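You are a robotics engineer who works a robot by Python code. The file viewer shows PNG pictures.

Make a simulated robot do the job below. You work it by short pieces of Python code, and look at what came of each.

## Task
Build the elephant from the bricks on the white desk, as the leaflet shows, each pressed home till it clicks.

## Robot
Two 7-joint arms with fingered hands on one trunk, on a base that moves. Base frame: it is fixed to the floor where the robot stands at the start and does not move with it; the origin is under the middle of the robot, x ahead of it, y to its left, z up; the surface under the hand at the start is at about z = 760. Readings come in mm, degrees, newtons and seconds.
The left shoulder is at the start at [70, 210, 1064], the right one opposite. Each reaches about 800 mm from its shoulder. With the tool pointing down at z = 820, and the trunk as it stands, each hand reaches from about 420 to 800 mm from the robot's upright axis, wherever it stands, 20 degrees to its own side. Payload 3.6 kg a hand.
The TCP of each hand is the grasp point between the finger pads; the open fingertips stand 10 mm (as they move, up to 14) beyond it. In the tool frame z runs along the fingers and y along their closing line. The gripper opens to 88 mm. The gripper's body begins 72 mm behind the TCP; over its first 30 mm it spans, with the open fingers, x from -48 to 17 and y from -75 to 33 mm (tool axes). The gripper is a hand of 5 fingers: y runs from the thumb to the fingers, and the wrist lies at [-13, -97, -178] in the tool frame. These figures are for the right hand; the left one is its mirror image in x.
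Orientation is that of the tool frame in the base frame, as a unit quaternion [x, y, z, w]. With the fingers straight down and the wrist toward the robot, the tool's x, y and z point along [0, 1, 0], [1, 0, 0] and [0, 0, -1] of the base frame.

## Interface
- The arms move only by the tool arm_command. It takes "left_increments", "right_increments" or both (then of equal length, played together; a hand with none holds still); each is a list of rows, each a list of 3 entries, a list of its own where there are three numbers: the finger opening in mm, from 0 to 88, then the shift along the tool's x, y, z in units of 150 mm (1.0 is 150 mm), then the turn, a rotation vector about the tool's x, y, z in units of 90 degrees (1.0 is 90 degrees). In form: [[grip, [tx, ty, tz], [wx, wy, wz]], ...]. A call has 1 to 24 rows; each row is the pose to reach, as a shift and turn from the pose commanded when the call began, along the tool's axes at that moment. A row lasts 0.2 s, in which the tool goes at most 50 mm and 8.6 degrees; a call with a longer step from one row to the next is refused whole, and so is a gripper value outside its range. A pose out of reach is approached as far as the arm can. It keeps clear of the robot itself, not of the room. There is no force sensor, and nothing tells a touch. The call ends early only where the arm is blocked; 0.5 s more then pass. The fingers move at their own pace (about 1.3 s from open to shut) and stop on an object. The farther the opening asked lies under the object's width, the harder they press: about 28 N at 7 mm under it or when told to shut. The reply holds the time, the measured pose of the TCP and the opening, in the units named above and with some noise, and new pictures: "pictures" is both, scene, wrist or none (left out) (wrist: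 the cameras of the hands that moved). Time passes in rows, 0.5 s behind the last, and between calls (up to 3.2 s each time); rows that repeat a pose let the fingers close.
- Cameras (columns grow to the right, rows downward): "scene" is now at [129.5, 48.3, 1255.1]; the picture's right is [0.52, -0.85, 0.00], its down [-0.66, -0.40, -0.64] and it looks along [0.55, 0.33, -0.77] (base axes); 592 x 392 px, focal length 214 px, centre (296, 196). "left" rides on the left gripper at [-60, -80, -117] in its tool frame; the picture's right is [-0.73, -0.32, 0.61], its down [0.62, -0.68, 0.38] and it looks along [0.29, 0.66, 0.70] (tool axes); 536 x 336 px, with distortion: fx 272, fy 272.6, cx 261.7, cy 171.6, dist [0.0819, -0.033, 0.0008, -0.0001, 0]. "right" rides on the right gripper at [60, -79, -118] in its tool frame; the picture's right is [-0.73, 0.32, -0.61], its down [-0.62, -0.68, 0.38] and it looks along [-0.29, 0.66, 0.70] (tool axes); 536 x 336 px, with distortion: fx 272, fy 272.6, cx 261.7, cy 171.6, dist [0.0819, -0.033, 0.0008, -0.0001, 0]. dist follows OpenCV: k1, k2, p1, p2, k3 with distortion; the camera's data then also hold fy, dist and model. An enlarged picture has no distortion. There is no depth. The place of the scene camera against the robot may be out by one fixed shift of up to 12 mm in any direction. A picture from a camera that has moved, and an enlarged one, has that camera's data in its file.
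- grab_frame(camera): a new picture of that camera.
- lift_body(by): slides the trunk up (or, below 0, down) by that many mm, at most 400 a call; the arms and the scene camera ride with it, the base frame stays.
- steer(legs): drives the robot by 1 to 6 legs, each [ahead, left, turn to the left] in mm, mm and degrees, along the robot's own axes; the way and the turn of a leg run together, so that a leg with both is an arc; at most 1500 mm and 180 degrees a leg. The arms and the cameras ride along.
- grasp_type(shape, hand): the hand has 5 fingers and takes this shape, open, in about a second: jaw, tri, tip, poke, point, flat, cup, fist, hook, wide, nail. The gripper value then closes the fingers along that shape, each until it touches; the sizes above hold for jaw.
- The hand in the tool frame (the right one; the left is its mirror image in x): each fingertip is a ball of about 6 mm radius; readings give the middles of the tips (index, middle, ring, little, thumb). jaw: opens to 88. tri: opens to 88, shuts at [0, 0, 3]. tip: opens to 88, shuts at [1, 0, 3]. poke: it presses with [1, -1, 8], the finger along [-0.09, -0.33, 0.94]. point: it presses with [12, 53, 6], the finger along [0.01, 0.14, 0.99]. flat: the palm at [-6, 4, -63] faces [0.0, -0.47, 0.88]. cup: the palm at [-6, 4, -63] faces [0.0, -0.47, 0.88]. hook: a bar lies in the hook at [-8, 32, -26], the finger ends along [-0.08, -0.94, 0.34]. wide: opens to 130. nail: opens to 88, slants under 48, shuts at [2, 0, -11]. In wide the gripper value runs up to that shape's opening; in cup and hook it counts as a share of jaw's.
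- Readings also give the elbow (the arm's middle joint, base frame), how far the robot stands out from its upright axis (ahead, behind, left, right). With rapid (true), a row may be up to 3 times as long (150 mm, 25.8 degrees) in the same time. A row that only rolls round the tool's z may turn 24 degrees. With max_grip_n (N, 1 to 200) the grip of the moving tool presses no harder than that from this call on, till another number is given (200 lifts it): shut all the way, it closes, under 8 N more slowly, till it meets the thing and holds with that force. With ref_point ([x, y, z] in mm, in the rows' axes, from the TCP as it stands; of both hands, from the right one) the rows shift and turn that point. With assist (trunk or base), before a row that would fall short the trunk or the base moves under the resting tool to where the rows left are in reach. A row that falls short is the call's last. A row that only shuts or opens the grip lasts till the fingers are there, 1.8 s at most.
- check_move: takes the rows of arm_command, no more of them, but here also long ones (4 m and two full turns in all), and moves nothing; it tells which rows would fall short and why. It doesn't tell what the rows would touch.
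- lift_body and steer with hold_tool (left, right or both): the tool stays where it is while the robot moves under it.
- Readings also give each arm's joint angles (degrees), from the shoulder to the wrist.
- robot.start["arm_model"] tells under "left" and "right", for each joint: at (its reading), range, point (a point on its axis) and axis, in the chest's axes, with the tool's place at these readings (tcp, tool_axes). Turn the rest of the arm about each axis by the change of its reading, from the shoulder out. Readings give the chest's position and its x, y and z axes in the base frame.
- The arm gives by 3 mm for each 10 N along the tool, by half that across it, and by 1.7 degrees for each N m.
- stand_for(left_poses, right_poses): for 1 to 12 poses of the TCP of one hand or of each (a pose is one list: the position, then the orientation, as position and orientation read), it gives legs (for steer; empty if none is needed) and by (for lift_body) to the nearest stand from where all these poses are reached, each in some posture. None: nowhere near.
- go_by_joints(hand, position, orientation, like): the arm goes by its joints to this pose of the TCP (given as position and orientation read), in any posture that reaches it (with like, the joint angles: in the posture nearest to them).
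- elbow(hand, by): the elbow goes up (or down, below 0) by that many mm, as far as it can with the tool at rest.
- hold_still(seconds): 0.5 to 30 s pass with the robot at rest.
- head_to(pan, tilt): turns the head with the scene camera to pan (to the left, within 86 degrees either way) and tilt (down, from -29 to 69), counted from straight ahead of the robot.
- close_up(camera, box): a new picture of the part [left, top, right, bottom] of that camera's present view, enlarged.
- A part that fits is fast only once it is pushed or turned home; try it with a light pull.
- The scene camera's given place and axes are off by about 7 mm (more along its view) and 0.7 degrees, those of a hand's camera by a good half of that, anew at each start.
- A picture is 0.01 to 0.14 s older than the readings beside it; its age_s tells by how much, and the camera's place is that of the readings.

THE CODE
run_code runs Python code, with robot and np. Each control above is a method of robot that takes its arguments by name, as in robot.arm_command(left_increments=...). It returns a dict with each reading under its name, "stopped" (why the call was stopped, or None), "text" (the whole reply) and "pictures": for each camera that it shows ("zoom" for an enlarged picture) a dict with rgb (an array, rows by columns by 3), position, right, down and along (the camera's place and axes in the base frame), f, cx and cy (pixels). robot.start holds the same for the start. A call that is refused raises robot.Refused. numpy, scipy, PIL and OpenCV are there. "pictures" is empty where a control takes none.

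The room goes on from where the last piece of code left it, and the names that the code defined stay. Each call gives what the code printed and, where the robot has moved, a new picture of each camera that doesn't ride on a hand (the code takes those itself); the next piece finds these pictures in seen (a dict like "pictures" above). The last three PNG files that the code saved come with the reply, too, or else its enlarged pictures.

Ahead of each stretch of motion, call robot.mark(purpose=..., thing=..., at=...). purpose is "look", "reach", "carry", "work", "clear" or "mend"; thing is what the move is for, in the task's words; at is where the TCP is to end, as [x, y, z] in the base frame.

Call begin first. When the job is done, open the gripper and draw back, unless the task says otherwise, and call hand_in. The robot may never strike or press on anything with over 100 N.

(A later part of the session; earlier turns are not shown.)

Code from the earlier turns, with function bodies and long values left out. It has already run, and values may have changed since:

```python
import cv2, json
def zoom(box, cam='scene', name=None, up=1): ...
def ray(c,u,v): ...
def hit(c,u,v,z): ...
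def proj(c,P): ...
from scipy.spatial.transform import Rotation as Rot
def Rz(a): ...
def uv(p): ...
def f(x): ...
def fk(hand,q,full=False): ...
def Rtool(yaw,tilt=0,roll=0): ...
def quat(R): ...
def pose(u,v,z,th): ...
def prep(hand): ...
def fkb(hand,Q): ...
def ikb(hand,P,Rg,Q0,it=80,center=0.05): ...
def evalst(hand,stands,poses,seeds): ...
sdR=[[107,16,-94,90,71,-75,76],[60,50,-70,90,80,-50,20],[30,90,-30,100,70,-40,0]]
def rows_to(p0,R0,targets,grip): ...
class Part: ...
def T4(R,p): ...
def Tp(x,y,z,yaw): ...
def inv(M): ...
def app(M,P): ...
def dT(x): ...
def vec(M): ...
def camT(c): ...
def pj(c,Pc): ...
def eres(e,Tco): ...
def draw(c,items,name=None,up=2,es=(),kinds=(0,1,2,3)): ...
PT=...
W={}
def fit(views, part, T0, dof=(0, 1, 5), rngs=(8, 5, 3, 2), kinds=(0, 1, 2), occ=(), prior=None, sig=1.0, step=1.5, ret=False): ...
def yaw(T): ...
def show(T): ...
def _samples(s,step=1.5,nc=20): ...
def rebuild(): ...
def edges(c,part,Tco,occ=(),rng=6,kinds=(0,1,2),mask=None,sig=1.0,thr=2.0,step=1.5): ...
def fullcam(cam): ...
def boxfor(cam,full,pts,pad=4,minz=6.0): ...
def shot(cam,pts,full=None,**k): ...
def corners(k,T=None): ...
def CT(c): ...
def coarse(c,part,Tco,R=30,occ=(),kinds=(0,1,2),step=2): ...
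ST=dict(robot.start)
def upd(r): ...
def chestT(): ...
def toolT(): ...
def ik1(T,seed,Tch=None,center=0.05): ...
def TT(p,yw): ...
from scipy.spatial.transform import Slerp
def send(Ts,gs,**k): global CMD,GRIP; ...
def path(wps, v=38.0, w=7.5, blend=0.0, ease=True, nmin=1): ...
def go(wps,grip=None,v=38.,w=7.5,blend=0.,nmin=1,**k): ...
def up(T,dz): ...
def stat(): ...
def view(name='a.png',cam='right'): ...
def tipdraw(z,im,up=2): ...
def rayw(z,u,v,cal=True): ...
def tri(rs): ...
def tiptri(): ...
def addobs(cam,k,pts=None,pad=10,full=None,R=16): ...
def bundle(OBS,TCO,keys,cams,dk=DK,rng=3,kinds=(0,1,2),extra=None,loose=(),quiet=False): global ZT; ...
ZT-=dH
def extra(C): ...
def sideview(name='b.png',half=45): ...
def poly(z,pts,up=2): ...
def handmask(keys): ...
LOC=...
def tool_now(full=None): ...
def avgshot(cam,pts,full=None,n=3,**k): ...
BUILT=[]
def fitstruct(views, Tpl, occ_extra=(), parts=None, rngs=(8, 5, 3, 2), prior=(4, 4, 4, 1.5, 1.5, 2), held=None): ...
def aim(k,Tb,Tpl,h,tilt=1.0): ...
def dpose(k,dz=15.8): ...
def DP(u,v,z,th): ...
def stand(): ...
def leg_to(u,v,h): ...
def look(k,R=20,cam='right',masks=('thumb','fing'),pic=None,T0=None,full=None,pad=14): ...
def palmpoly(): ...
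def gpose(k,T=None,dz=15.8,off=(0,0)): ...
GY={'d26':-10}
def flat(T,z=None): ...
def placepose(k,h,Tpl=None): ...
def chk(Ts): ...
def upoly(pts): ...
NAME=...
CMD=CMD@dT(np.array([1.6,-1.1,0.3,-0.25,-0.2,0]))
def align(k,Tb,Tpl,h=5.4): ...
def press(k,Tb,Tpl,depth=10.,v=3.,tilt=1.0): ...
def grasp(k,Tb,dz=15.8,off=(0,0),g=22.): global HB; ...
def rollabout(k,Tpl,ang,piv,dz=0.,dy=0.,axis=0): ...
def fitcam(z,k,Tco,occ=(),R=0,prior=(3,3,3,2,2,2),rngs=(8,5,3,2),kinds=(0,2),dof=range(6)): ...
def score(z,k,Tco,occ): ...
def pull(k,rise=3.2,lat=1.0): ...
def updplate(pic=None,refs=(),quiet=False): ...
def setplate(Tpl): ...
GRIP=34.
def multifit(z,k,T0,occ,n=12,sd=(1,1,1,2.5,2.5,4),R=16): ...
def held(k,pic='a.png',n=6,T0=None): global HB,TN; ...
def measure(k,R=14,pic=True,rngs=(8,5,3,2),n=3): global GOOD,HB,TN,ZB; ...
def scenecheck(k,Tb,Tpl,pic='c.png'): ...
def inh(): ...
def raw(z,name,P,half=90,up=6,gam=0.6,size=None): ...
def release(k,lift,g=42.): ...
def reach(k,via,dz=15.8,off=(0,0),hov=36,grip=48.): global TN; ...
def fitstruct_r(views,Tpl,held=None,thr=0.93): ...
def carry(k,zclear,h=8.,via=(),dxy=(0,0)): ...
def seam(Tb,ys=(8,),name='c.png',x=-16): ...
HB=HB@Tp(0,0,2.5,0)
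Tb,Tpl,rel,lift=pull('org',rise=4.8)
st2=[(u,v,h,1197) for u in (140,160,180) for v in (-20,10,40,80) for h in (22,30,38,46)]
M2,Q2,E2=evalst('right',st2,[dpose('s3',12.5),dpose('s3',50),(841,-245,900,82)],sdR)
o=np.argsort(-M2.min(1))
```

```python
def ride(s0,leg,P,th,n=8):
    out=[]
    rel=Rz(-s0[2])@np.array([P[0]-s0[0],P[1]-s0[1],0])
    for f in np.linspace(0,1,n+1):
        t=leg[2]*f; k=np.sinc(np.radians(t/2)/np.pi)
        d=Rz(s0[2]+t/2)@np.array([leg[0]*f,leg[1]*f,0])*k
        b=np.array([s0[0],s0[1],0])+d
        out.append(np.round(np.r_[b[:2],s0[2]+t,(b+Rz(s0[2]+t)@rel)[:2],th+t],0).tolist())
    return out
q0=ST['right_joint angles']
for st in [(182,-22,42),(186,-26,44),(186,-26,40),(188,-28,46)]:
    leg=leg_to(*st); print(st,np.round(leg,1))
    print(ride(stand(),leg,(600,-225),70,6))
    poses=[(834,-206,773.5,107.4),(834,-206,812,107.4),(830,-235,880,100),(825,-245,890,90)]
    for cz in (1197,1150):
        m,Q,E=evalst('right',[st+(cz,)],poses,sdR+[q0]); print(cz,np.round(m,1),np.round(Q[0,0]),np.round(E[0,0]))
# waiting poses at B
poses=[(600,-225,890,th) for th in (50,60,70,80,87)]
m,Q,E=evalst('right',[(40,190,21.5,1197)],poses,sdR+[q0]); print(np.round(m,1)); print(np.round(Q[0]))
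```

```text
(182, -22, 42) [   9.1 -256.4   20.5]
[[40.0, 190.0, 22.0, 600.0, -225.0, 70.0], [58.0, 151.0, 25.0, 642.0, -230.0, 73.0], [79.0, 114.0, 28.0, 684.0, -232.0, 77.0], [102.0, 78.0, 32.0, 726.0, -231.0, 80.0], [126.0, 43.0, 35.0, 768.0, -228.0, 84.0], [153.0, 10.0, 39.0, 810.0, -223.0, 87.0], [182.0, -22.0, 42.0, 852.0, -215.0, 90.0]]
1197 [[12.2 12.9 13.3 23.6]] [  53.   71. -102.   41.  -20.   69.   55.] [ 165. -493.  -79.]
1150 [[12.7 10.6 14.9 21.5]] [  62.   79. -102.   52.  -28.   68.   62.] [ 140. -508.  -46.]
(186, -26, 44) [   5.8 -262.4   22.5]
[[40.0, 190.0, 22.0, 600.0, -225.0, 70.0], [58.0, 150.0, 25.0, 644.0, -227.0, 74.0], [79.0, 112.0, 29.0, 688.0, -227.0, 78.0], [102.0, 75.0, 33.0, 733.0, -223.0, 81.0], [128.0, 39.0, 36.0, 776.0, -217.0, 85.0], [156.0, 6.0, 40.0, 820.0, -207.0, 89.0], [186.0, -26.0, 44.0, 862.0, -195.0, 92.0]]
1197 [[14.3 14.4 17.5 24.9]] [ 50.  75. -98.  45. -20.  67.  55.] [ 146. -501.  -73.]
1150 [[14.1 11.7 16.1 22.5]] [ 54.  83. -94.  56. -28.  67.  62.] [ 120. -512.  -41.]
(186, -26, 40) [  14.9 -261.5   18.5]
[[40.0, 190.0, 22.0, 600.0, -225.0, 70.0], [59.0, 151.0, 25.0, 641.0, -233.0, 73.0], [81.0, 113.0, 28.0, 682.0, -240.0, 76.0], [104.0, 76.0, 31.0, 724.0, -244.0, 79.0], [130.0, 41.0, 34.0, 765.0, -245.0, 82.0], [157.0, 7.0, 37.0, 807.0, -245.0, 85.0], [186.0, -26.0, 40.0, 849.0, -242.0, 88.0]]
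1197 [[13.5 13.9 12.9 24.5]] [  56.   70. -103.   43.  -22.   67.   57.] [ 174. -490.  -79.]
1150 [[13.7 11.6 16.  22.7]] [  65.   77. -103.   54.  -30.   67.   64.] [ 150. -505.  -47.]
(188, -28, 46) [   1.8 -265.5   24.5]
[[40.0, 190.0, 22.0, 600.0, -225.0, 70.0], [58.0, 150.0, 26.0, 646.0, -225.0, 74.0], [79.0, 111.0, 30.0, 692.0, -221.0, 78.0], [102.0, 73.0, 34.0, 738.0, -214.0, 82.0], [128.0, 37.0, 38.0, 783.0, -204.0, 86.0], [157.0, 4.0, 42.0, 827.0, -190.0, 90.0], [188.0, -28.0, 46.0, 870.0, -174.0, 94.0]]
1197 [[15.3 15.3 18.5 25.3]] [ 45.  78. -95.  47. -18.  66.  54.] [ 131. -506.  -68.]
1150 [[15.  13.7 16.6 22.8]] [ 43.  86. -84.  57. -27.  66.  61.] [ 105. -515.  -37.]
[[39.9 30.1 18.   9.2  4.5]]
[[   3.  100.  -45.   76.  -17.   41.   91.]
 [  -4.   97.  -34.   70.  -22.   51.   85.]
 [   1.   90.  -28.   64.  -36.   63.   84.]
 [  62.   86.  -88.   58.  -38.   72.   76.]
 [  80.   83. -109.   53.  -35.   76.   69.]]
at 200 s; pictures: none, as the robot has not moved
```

```python
G=gpose('s3',None,13.8)
robot.mark(purpose='reach',thing=NAME['s3'],at=G[:3,3].tolist())
Wt=DP(590,-232,890,66)
pre=[up(CMD,6),up(CMD,17)]
wp=[up(CMD,42),Wt]
print(chk(pre+wp))
c0=CMD; CMD=pre[-1]; Ts=path(wp,v=38,blend=0.4); CMD=c0
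print(len(Ts),[ (uv(T[:3,3]).tolist(),round(yaw(T)-90-22.5)) for T in Ts])
r=robot.check_move(right_increments=rows_to(CMD[:3,3],CMD[:3,:3],[(T[:3,3],T[:3,:3]) for T in pre+Ts],GRIP)); print(r['text'][:600])
```

```text
True
10 [([499.0, -110.0, 873.0], 6), ([508.0, -122.0, 883.0], 12), ([519.0, -138.0, 884.0], 20), ([531.0, -154.0, 885.0], 28), ([543.0, -169.0, 886.0], 35), ([555.0, -185.0, 887.0], 43), ([566.0, -201.0, 888.0], 51), ([578.0, -216.0, 889.0], 58), ([586.0, -227.0, 890.0], 64), ([590.0, -232.0, 890.0], 66)]
every row is in reach
right fingertips at the last pose, as now bent (base frame): [[626.0, 37.0, 886.0], [641.0, 38.0, 886.0], [655.0, 5.0, 938.0], [665.0, 3.0, 942.0], [633.0, -17.0, 887.0]]
at 200 s; pictures: scene
```

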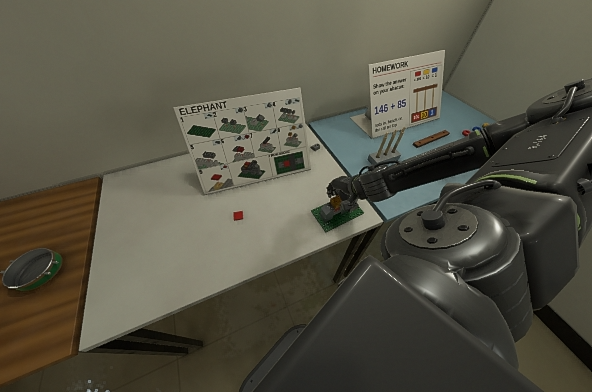

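```python
send(pre+Ts,[GRIP,GRIP]+[48.]*len(Ts)); stat()
Tpl=updplate('a.png'); setplate(Tpl); print(show(W['plate']))
c=view('b.png','scene')
```

```text
t 203.8 pos [634.9, 11.8, 888.2] err [-1.02  0.38  1.8   0.    0.11 -0.01] gap 46.5 tips [[7.9, 28.7, 3.7], [-6.2, 29.8, 4.0], [0.0, -30.0, 2.0]] q [-30.8, 106.9, -26.9, 68.2, 4.7, 54.6, 64.2] elbow [416.3, -82.5, 1248.7]
plate by scene (6, -2) ([509.9, 70.27, 759.14], np.float64(27.56), 'tilt', [-0.05, 0.05]) (1885, 0.18, 0.97)
([508.1, 73.57, 759.71], np.float64(27.56), 'tilt', [0.0, 0.0])
at 204 s; pictures: scene, a.png, b.png
```

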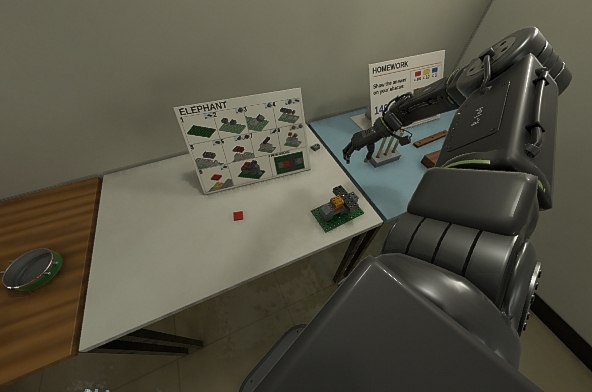

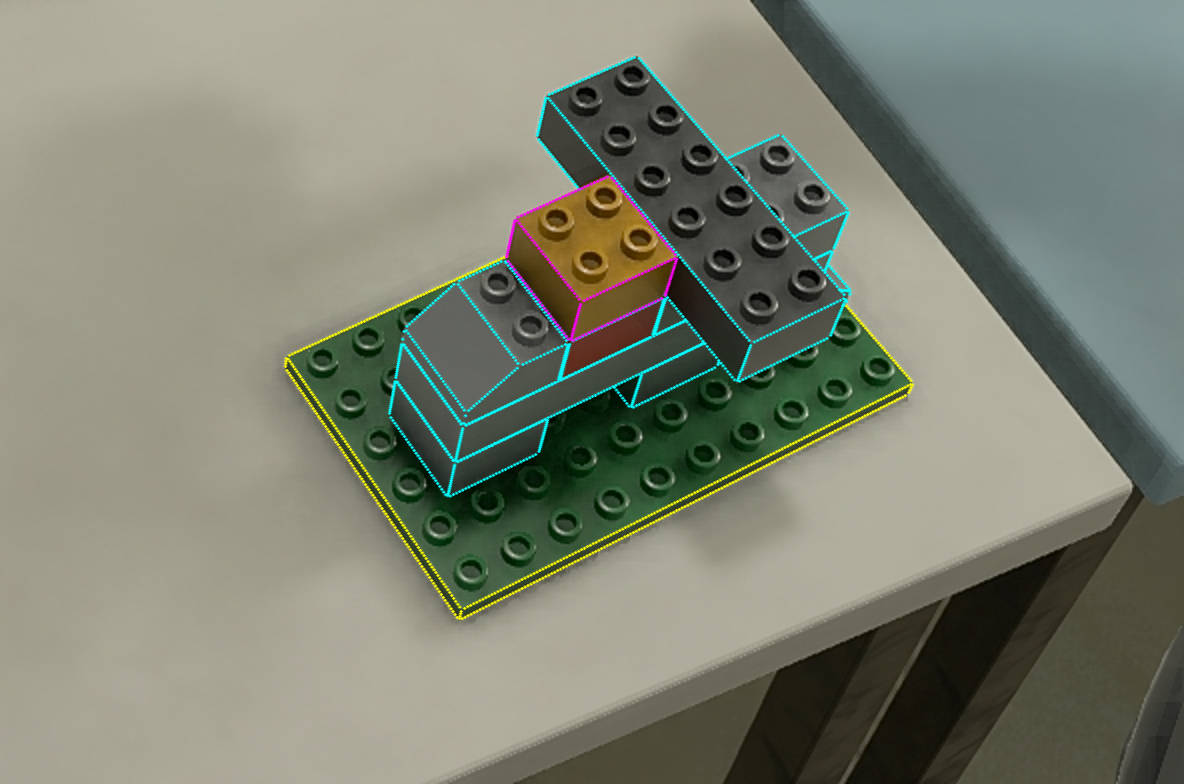

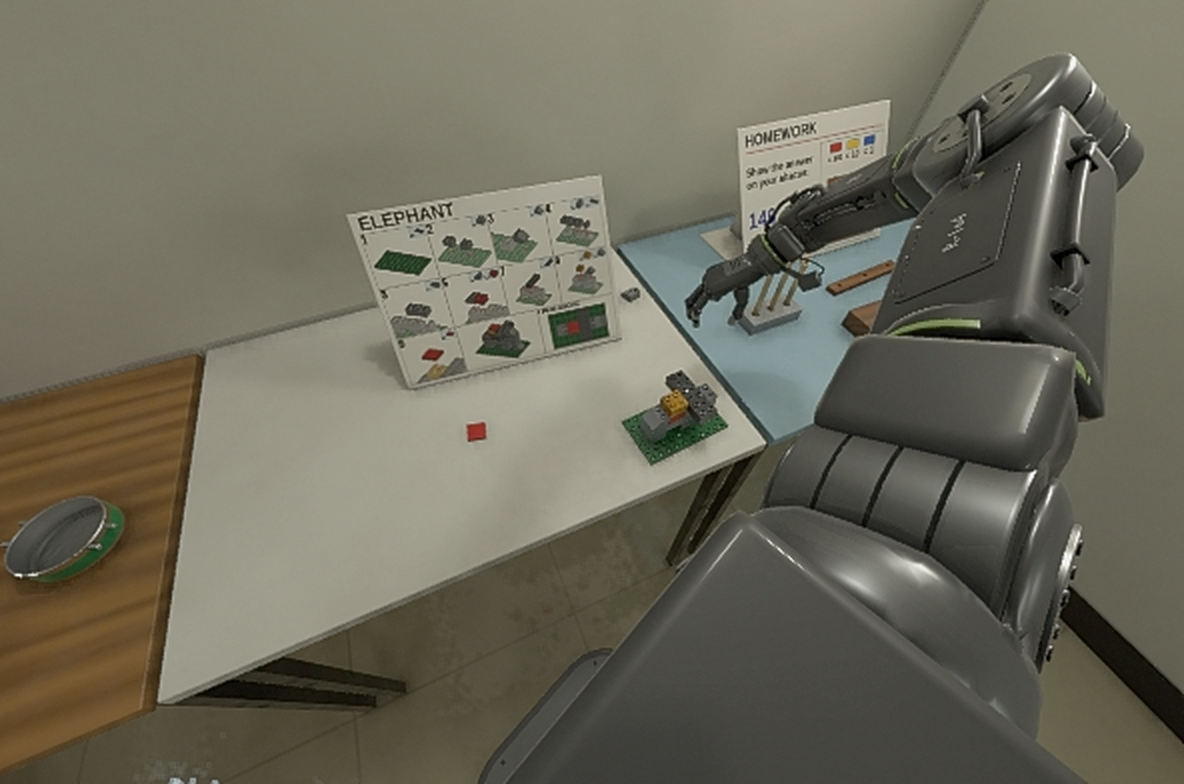

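```python
q0=ST['right_joint angles']; P=uv(ST['right_position']); print(P, ST['chest position'])
for st in [(182,-24,41),(182,-24,42),(184,-26,42)]:
    leg=leg_to(*st); print(st,np.round(leg,1))
    print(ride(stand(),leg,P,66,6))
    poses=[(834,-206,773.5,107.4),(834,-206,812,107.4),(836,-222,850,97)]
    m,Q,E=evalst('right',[st+(1197,)],poses,[q0]); print(np.round(m,1),np.round(Q[0]),np.round(E[0,0]))
```

```text
[ 591. -232.  888.] [-32.0, 190.5, 1196.1]
(182, -24, 41) [  10.3 -257.9   19.5]
[[40.0, 190.0, 22.0, 591.0, -232.0, 66.0], [59.0, 151.0, 25.0, 632.0, -239.0, 69.0], [79.0, 114.0, 28.0, 674.0, -244.0, 72.0], [102.0, 77.0, 31.0, 716.0, -246.0, 76.0], [127.0, 42.0, 34.0, 758.0, -246.0, 79.0], [153.0, 8.0, 38.0, 800.0, -243.0, 82.0], [182.0, -24.0, 41.0, 842.0, -238.0, 86.0]]
[[-98.  -98.    4.1]] [[-66. 114.  -0.  58.  19.  64.  38.]
 [-66. 116.   1.  54.  18.  66.  41.]
 [-62. 107.   1.  60.   3.  60.  56.]] [ 193. -492.   24.]
(182, -24, 42) [   8.  -258.1   20.5]
[[40.0, 190.0, 22.0, 591.0, -232.0, 66.0], [58.0, 151.0, 25.0, 633.0, -237.0, 69.0], [79.0, 113.0, 28.0, 676.0, -240.0, 73.0], [101.0, 77.0, 32.0, 719.0, -241.0, 76.0], [126.0, 42.0, 35.0, 761.0, -238.0, 80.0], [153.0, 8.0, 39.0, 804.0, -234.0, 83.0], [182.0, -24.0, 42.0, 846.0, -226.0, 86.0]]
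[[-98. -98.   7.]] [[-66. 112.  -0.  58.  18.  64.  38.]
 [-66. 114.   1.  54.  18.  66.  41.]
 [-59. 104.   1.  61.  -0.  60.  58.]] [ 185. -496.   20.]
(184, -26, 42) [   8.7 -260.9   20.5]
[[40.0, 190.0, 22.0, 591.0, -232.0, 66.0], [59.0, 151.0, 25.0, 634.0, -238.0, 69.0], [79.0, 113.0, 28.0, 677.0, -241.0, 73.0], [102.0, 76.0, 32.0, 720.0, -242.0, 76.0], [128.0, 40.0, 35.0, 763.0, -240.0, 80.0], [155.0, 6.0, 39.0, 805.0, -235.0, 83.0], [184.0, -26.0, 42.0, 848.0, -228.0, 86.0]]
[[-98.  -98.    8.6]] [[-66. 112.  -0.  59.  17.  63.  38.]
 [-66. 114.   1.  55.  17.  65.  41.]
 [-57. 103.   1.  62.  -2.  59.  59.]] [ 184. -496.   20.]
at 204 s; pictures: none, as the robot has not moved
```

```python
leg=leg_to(183,-25,41.5); print(leg)
r=upd(robot.steer(legs=[leg])); print(r['stopped']); CMD=toolT(); print(stand(),uv(CMD[:3,3]),yaw(CMD)-90-22.5); stat()
G=gpose('s3',None,13.8)
wp=[up(G,38),G]
Ts=path(wp,v=30)
r=robot.check_move(right_increments=rows_to(CMD[:3,3],CMD[:3,:3],[(T[:3,3],T[:3,:3]) for T in Ts],GRIP)); print(r['text'][:900])
c=view('a.png','right'); c=view('b.png','scene')
```

```text
[9.48043203015728, -259.3970747604566, 20.0]
None
[177.33067057 -29.18292778  41.9       ] [ 845. -236.  890.] -274.0838987107463
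t 206.2 pos [870.7, 105.3, 889.6] err [0. 0. 0. 0. 0. 0.] gap 46.5 tips [[7.9, 28.7, 3.7], [-6.2, 29.8, 4.0], [0.0, -30.0, 2.0]] q [-30.8, 106.9, -27.0, 68.1, 4.7, 54.7, 64.2] elbow [690.9, -60.5, 1248.0]
every row is in reach
right fingertips at the last pose, as now bent (base frame): [[824.0, 146.0, 769.0], [835.0, 157.0, 769.0], [868.0, 138.0, 819.0], [877.0, 144.0, 825.0], [868.0, 106.0, 770.0]]
at 206 s; pictures: scene, a.png, b.png
```

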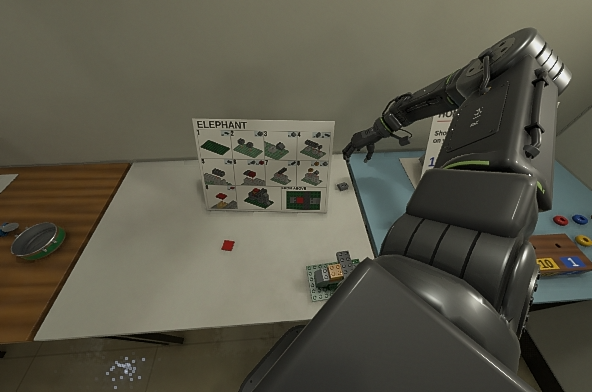

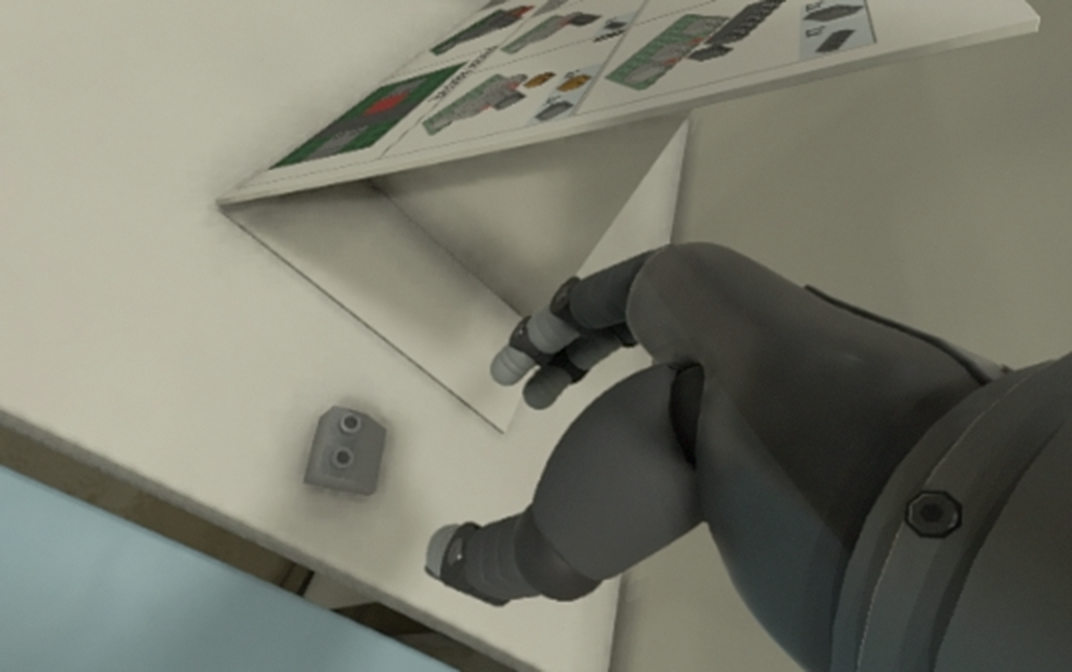

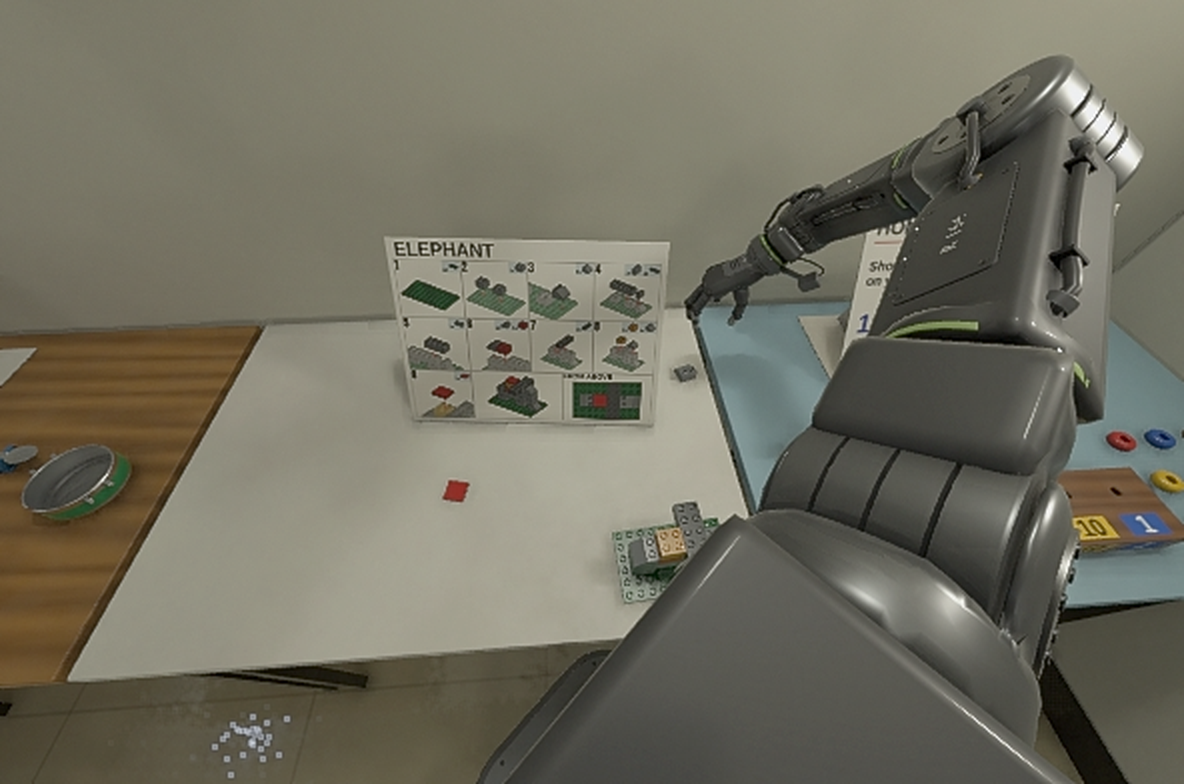

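```python
full=fullcam('right'); TN=tool_now(full)
Tb=look('s3',R=40,masks=('fing',),pic='a.png',full=full,pad=30)
# leaflet foot corners on the desk
def hit(c,px,py,z=ZT):
    K=np.array([[c['f'],0,c['cx']],[0,c.get('fy',c['f']),c['cy']],[0,0,1]]); d=np.array(c.get('dist',[0]*5),float)
    xn=cv2.undistortPoints(np.array([[[px,py]]],float),K,d)[0,0]
    Tc=camT(c); r=Tc[:3,:3]@np.array([xn[0],xn[1],1]); o=Tc[:3,3]
    return o+r*(z-o[2])/r[2]
print(uv(hit(full,219/2,206/2)),uv(hit(full,503/2,433/2)),uv(hit(full,1038/2,25/2,1023)),uv(Tb[:3,3]))
z=zoom((190,112,340,218),'scene','b.png',up=2)
```

```text
look s3 (290, 0.03, 0.99) ([851.4, 128.06, 759.73], np.float64(129.71), 'tilt', [-0.19, 0.03]) d [ 1.51 -0.62  0.02]
[ 723. -134.  760.] [ 907. -150.  760.] [ 9.470e+02 -1.000e+00  1.023e+03] [ 836. -208.  760.]
at 206 s; pictures: a.png, b.png
```

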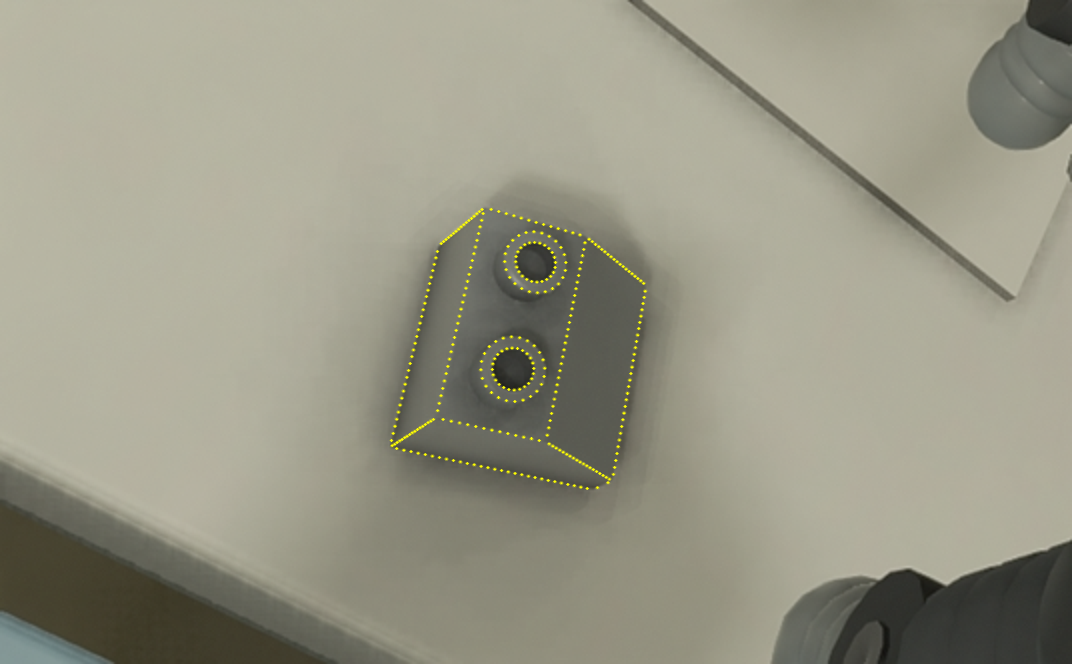

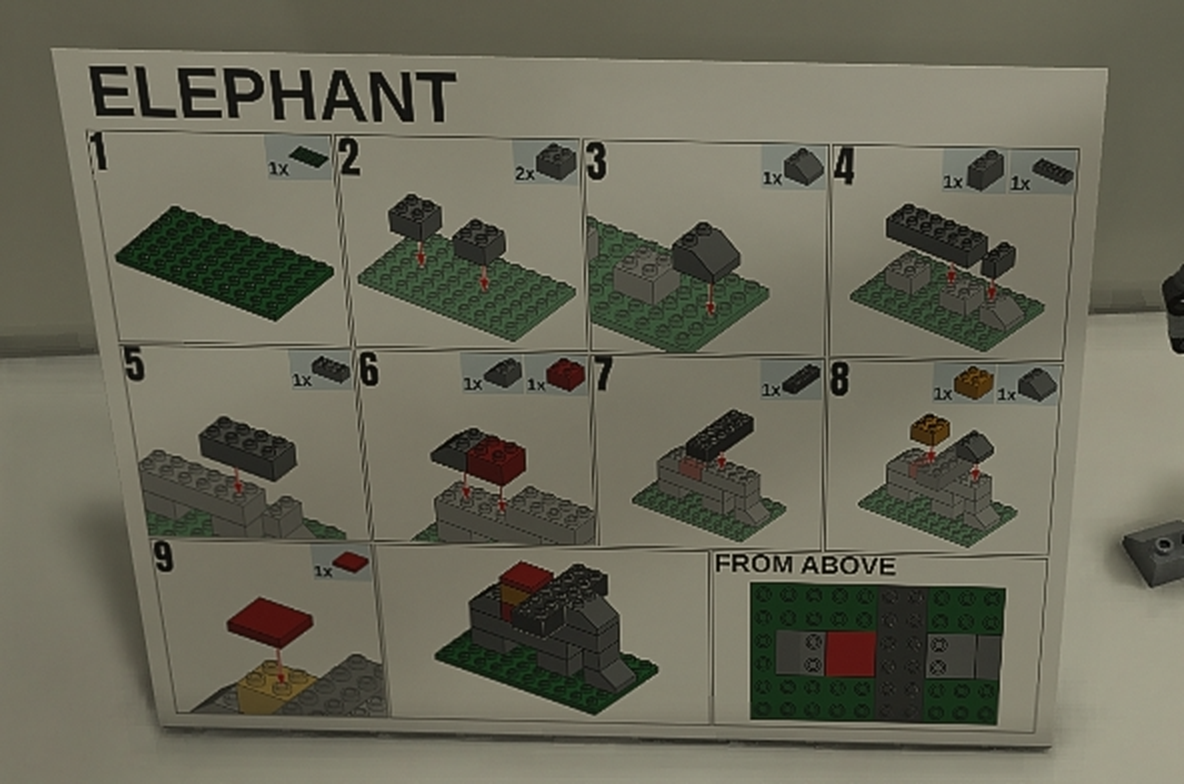

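```python
W['s3']=flat(Tb,ZT)
G=gpose('s3',None,13.8); robot.mark(purpose='reach',thing=NAME['s3'],at=G[:3,3].tolist())
Hv=up(G,36)
if chk([Hv,G]):
    go([Hv],v=26,w=6.5); stat()
    full=fullcam('right'); TN=tool_now(full); print('TN',np.round(vec(inv(CMD)@TN),2))
    Tb=look('s3',masks=('fing',),pic='a.png',full=full)
    c=view('b.png','right')
```

```text
t 209.1 pos [850.1, 128.5, 810.3] err [ 0.72  1.17 -0.79 -0.04  0.11 -0.27] gap 46.5 tips [[7.9, 28.7, 3.7], [-6.2, 29.8, 4.0], [0.0, -30.0, 2.0]] q [27.4, 76.7, -54.3, 52.0, -44.1, 71.7, 67.8] elbow [689.7, -57.6, 1121.2]
TN [ 0.18  0.86  1.48 -0.17  0.02 -0.11]
look s3 (285, 0.04, 0.99) ([851.18, 128.61, 757.79], np.float64(129.7), 'tilt', [-0.04, -0.29]) d [-0.22  0.56 -1.92]
at 209 s; pictures: scene, a.png, b.png
```

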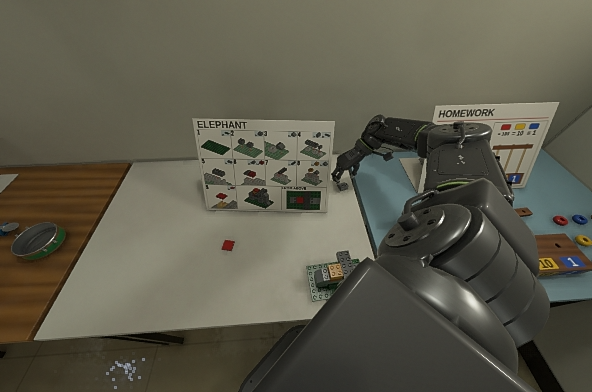

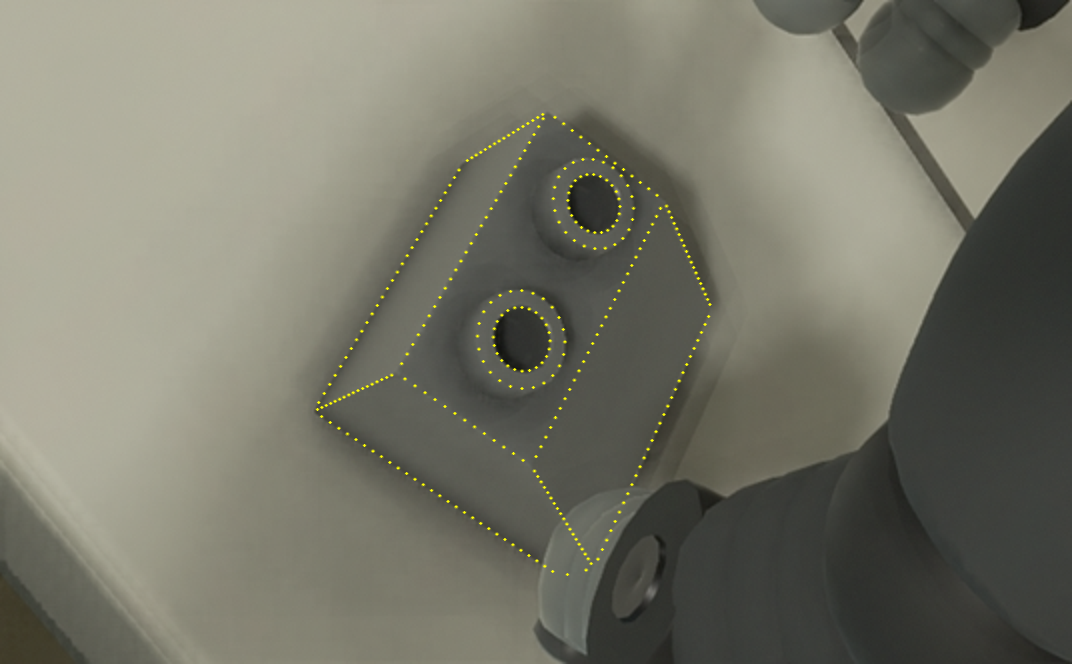

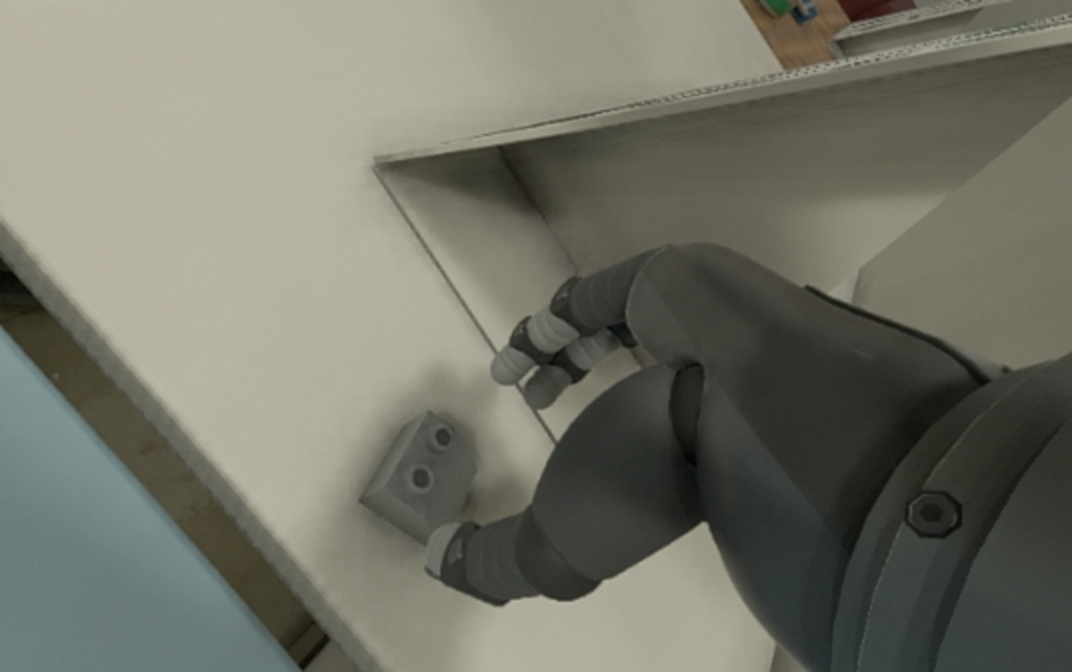

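```python
for i in range(2):
    full=fullcam('right'); TN=tool_now(full); print('TN',np.round(vec(inv(CMD)@TN),2))
    Tb=look('s3',masks=('fing',),pic='a.png',full=full)
    print(np.round(vec(inv(TN)@Tb),2))
```

```text
TN [ 0.18  0.86  1.48 -0.17  0.02 -0.11]
look s3 (288, 0.05, 0.99) ([851.18, 128.63, 757.76], np.float64(129.71), 'tilt', [-0.04, -0.3]) d [-0.23  0.58 -1.94]
[ -0.39  -0.42  50.26 127.02 127.27   0.23]
TN [ 0.18  0.86  1.48 -0.17  0.02 -0.11]
look s3 (285, 0.04, 1.0) ([851.18, 128.6, 757.81], np.float64(129.7), 'tilt', [-0.05, -0.29]) d [-0.22  0.54 -1.89]
[ -0.37  -0.45  50.21 127.02 127.29   0.25]
at 209 s; pictures: a.png
```

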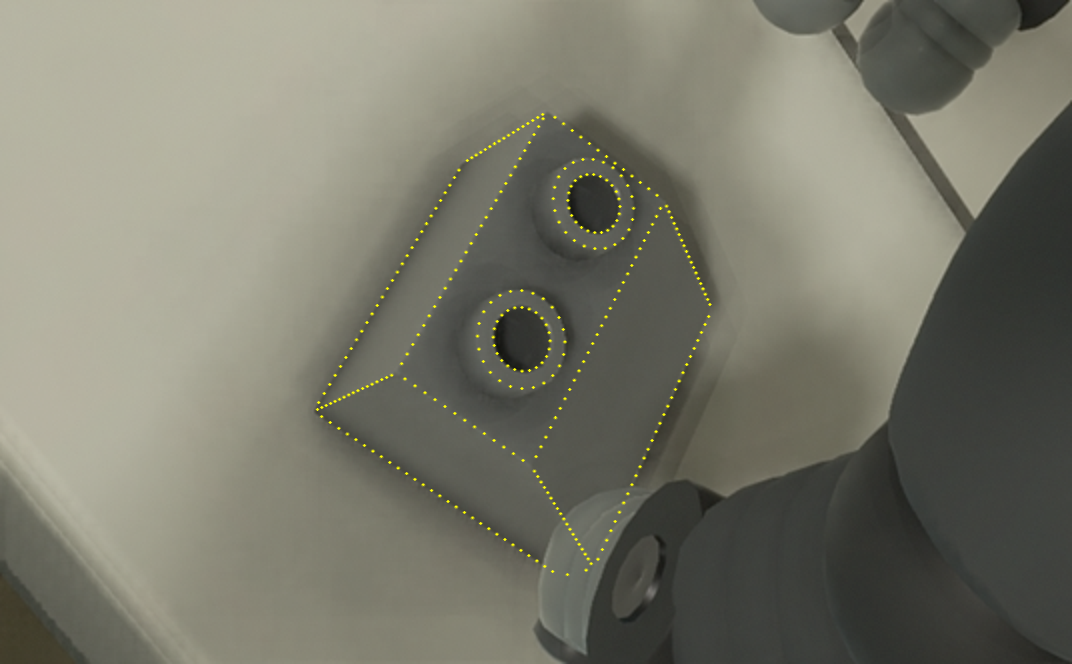

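```python
G=grasp('s3',Tb,dz=13.6,off=(0,0))
held('s3',pic='a.png'); print(inh())
c=view('b.png','right')
```

```text
t 212.8 pos [849.9, 129.0, 772.7] err [ 0.91  1.99  0.2   0.07  0.15 -0.18] gap 24.6 tips [[7.8, 18.4, 2.5], [-7.2, 17.6, 3.4], [-0.7, -21.1, 1.5]] q [30.2, 70.4, -58.7, 42.7, -43.5, 72.1, 62.7] elbow [685.1, -38.8, 1098.9]
multi [82, 82, 82, 82, 82, 82]
held (272, 0.09, 0.99) [-0.92 -1.37 12.97] rot [-0.   -0.36 -1.76]
[-0.   -0.36 -1.76]
at 213 s; pictures: scene, a.png, b.png
```

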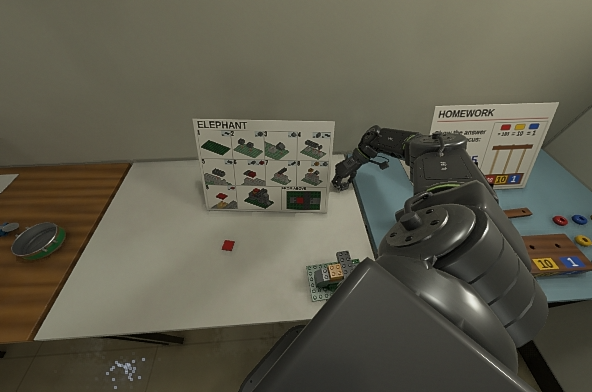

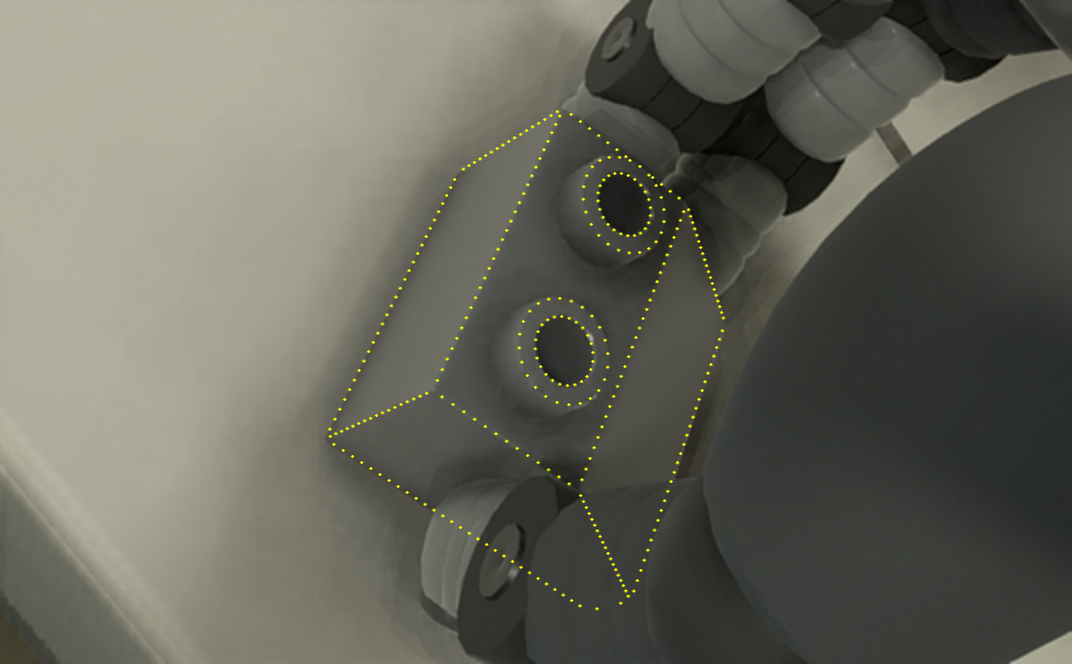

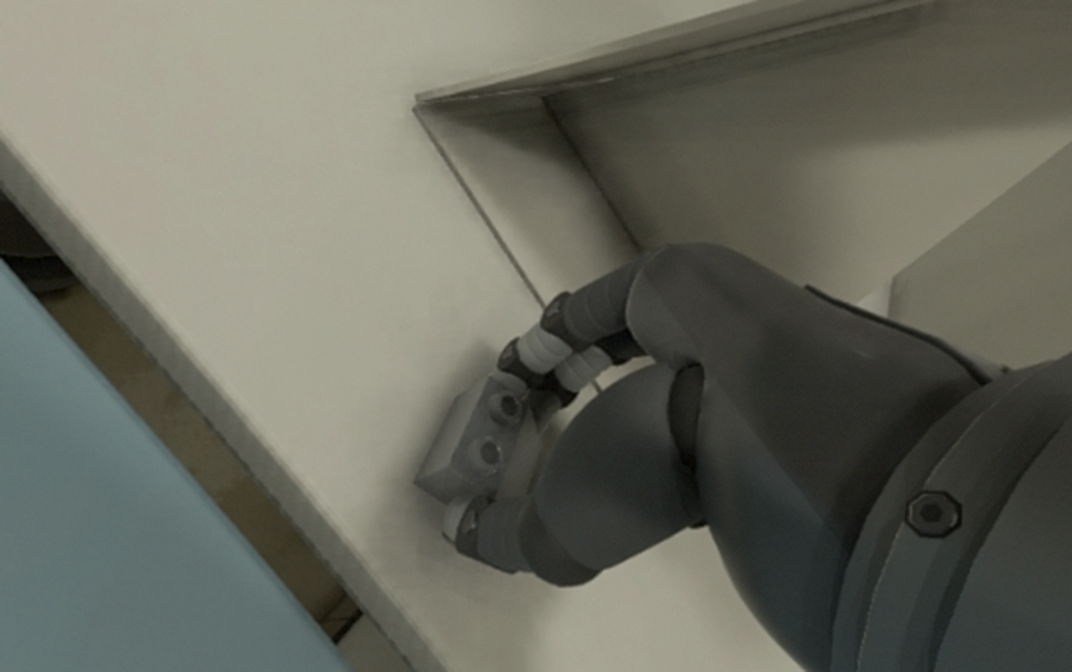

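```python
print(stand()); leg=leg_to(41,190,21.7); print(leg)
print(ride(stand(),leg,(830,-238),76,6))
wp=[up(CMD,22),DP(830,-238,888,76)]
Ts=path(wp,v=34,blend=0.4); print([(uv(T[:3,3]).tolist(),round((yaw(T)-90-22.5)%360)) for T in Ts])
print(chk(Ts))
```

```text
[177.33067057 -29.18292778  41.9       ]
[-0.3686328673413679, 259.4638838983811, -20.200000000000006]
[[177.0, -29.0, 42.0, 830.0, -238.0, 76.0], [149.0, 4.0, 39.0, 789.0, -243.0, 73.0], [123.0, 38.0, 35.0, 747.0, -246.0, 69.0], [99.0, 74.0, 32.0, 705.0, -246.0, 66.0], [78.0, 112.0, 28.0, 664.0, -243.0, 63.0], [58.0, 150.0, 25.0, 622.0, -239.0, 59.0], [41.0, 190.0, 22.0, 581.0, -231.0, 56.0]]
[([836.0, -208.0, 787.0], 107), ([835.0, -213.0, 810.0], 102), ([834.0, -219.0, 829.0], 96), ([833.0, -225.0, 849.0], 89), ([831.0, -232.0, 868.0], 83), ([830.0, -236.0, 882.0], 78), ([830.0, -238.0, 888.0], 76)]
True
at 213 s; pictures: scene
```

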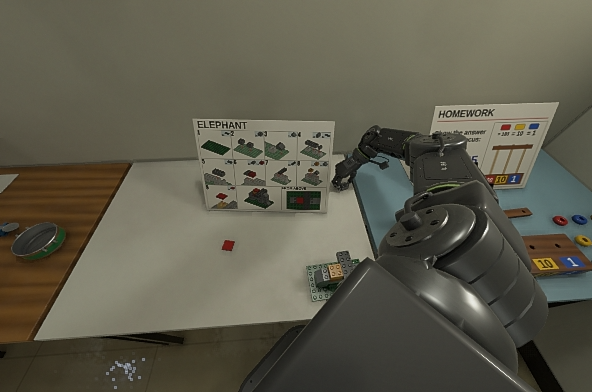

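```python
robot.mark(purpose='carry',thing=NAME['s3'],at=placepose('s3',0)[:3,3].tolist())
r=send(Ts,[GRIP]*len(Ts)); stat()
if not r['stopped'] and ST['right_finger_gap']>22.5:
    r=upd(robot.steer(legs=[leg_to(41,190,21.7)])); print(r['stopped']); CMD=toolT(); print(stand(),uv(CMD[:3,3]),(yaw(CMD)-90-22.5)%360); stat()
    held('s3',pic='a.png'); print(inh())
    Tpl=updplate('b.png')
```

```text
t 214.9 pos [858.6, 98.1, 887.6] err [-0.75  0.25  0.39  0.13 -0.22 -0.33] gap 24.7 tips [[6.9, 18.2, 3.9], [-7.2, 17.6, 3.4], [-0.1, -20.3, 2.4]] q [19.8, 101.6, -62.6, 78.6, -17.6, 44.5, 84.0] elbow [674.9, -111.8, 1237.1]
None
[ 47.41093761 193.37653166  21.4       ] [ 581. -229.  886.] 56.02184860880223
t 216.9 pos [624.5, 10.7, 885.5] err [0. 0. 0. 0. 0. 0.] gap 24.4 tips [[6.9, 18.2, 3.9], [-7.6, 19.3, 4.0], [-1.3, -20.8, 1.3]] q [19.8, 101.6, -62.5, 78.6, -17.6, 44.6, 83.9] elbow [378.1, -124.8, 1232.9]
multi [93, 93, 93, 93, 93, 93]
held (272, 0.07, 0.99) [-1.2  -1.57 12.96] rot [ 1.06 -0.97 -1.03]
[ 1.06 -0.97 -1.03]
plate by scene (6, -2) ([509.99, 70.1, 759.11], np.float64(27.57), 'tilt', [-0.05, 0.06]) (1870, 0.17, 0.97)
at 217 s; pictures: scene, a.png, b.png
```

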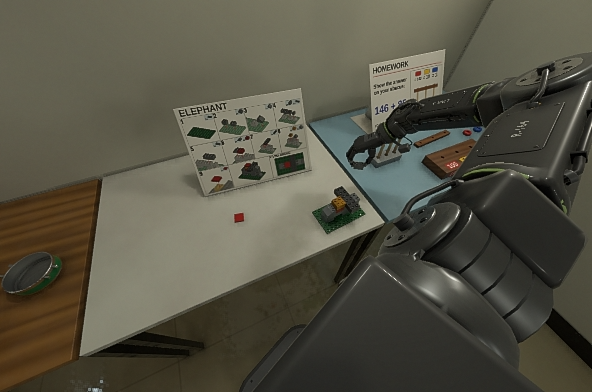

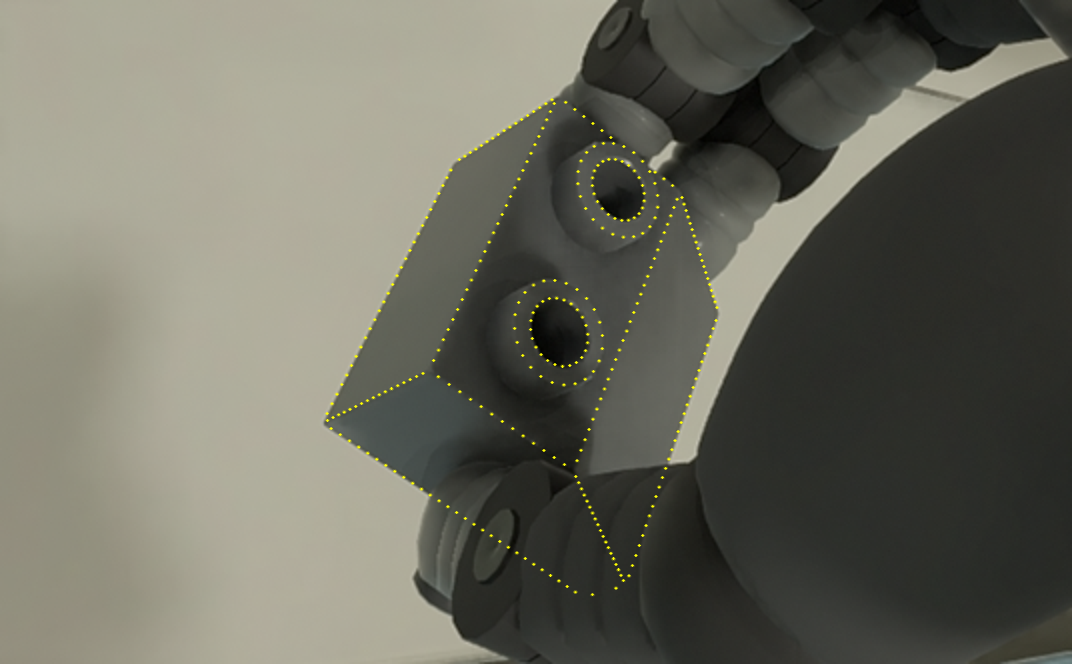

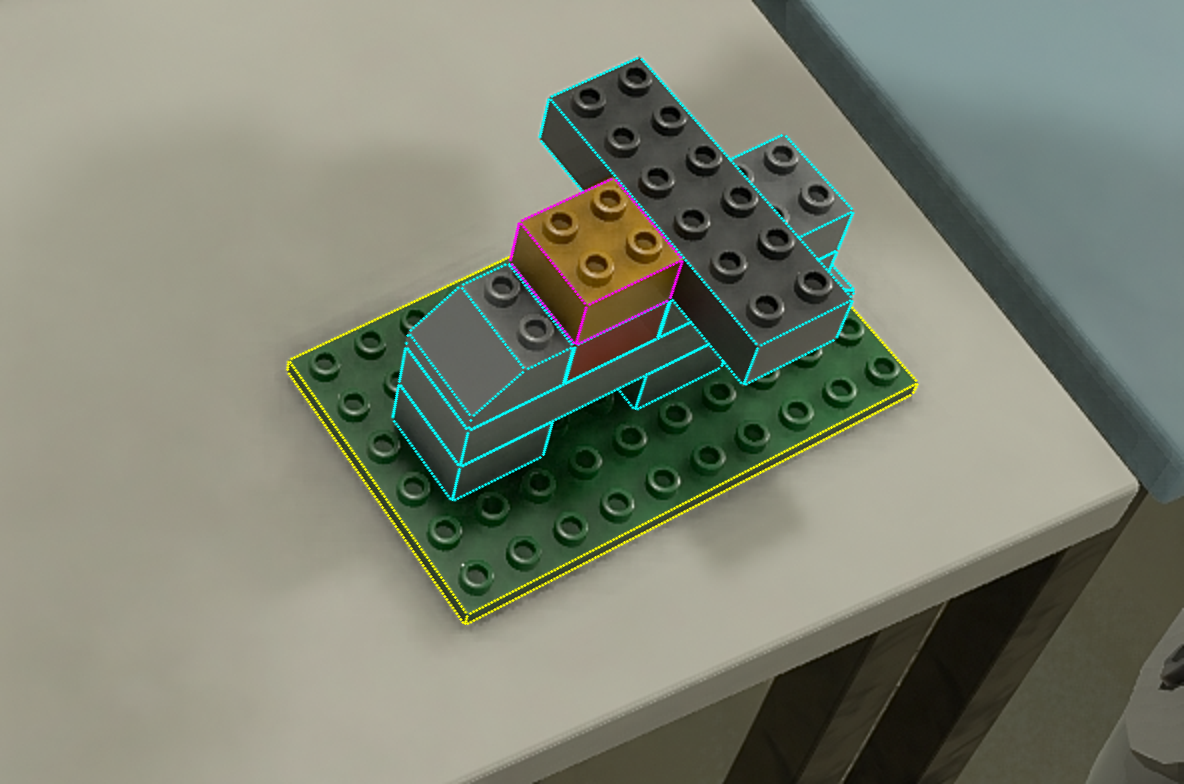

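```python
setplate(Tpl)
Tp_=W['plate']@LOC['s3']@Tp(0,-4,8,0)@inv(HB); B=up(Tp_,ZT+100+HB[2,3]-Tp_[2,3])
mid=T4(Slerp([0,1],Rot.from_matrix([CMD[:3,:3],B[:3,:3]]))(0.5).as_matrix(),(CMD[:3,3]+B[:3,3])/2)
Tb,Tpl,rel=carry('s3',100,h=8.,via=[mid],dxy=(0,-4))
c=view('c.png','right')
```

```text
t 220.0 pos [531.2, 29.3, 847.4] err [ 1.32 -1.34 -2.68 -0.05 -0.15 -0.27] gap 24.4 tips [[8.2, 17.0, 4.6], [-7.2, 17.8, 3.5], [0.4, -20.8, 2.8]] q [46.8, 111.4, -99.0, 119.2, 2.4, -17.9, 98.3] elbow [325.1, -164.0, 1251.4]
brick (274, 0.0, 0.99) [97, 97, 97, 97] plate (2242, 0.24, 0.94) ([507.99, 73.23, 759.22], np.float64(27.55), 'tilt', [-0.12, 0.18]) 
REL [-0.68 -0.94 11.23  1.13 -0.14  0.25] corner z [10.88 11.5  10.96 11.58] inhand [-0.29 -2.21 12.4 ]
TN [ 2.45 -0.39 -2.34 -0.14 -0.2  -0.21]
at 220 s; pictures: scene, a.png, b.png, c.png
```

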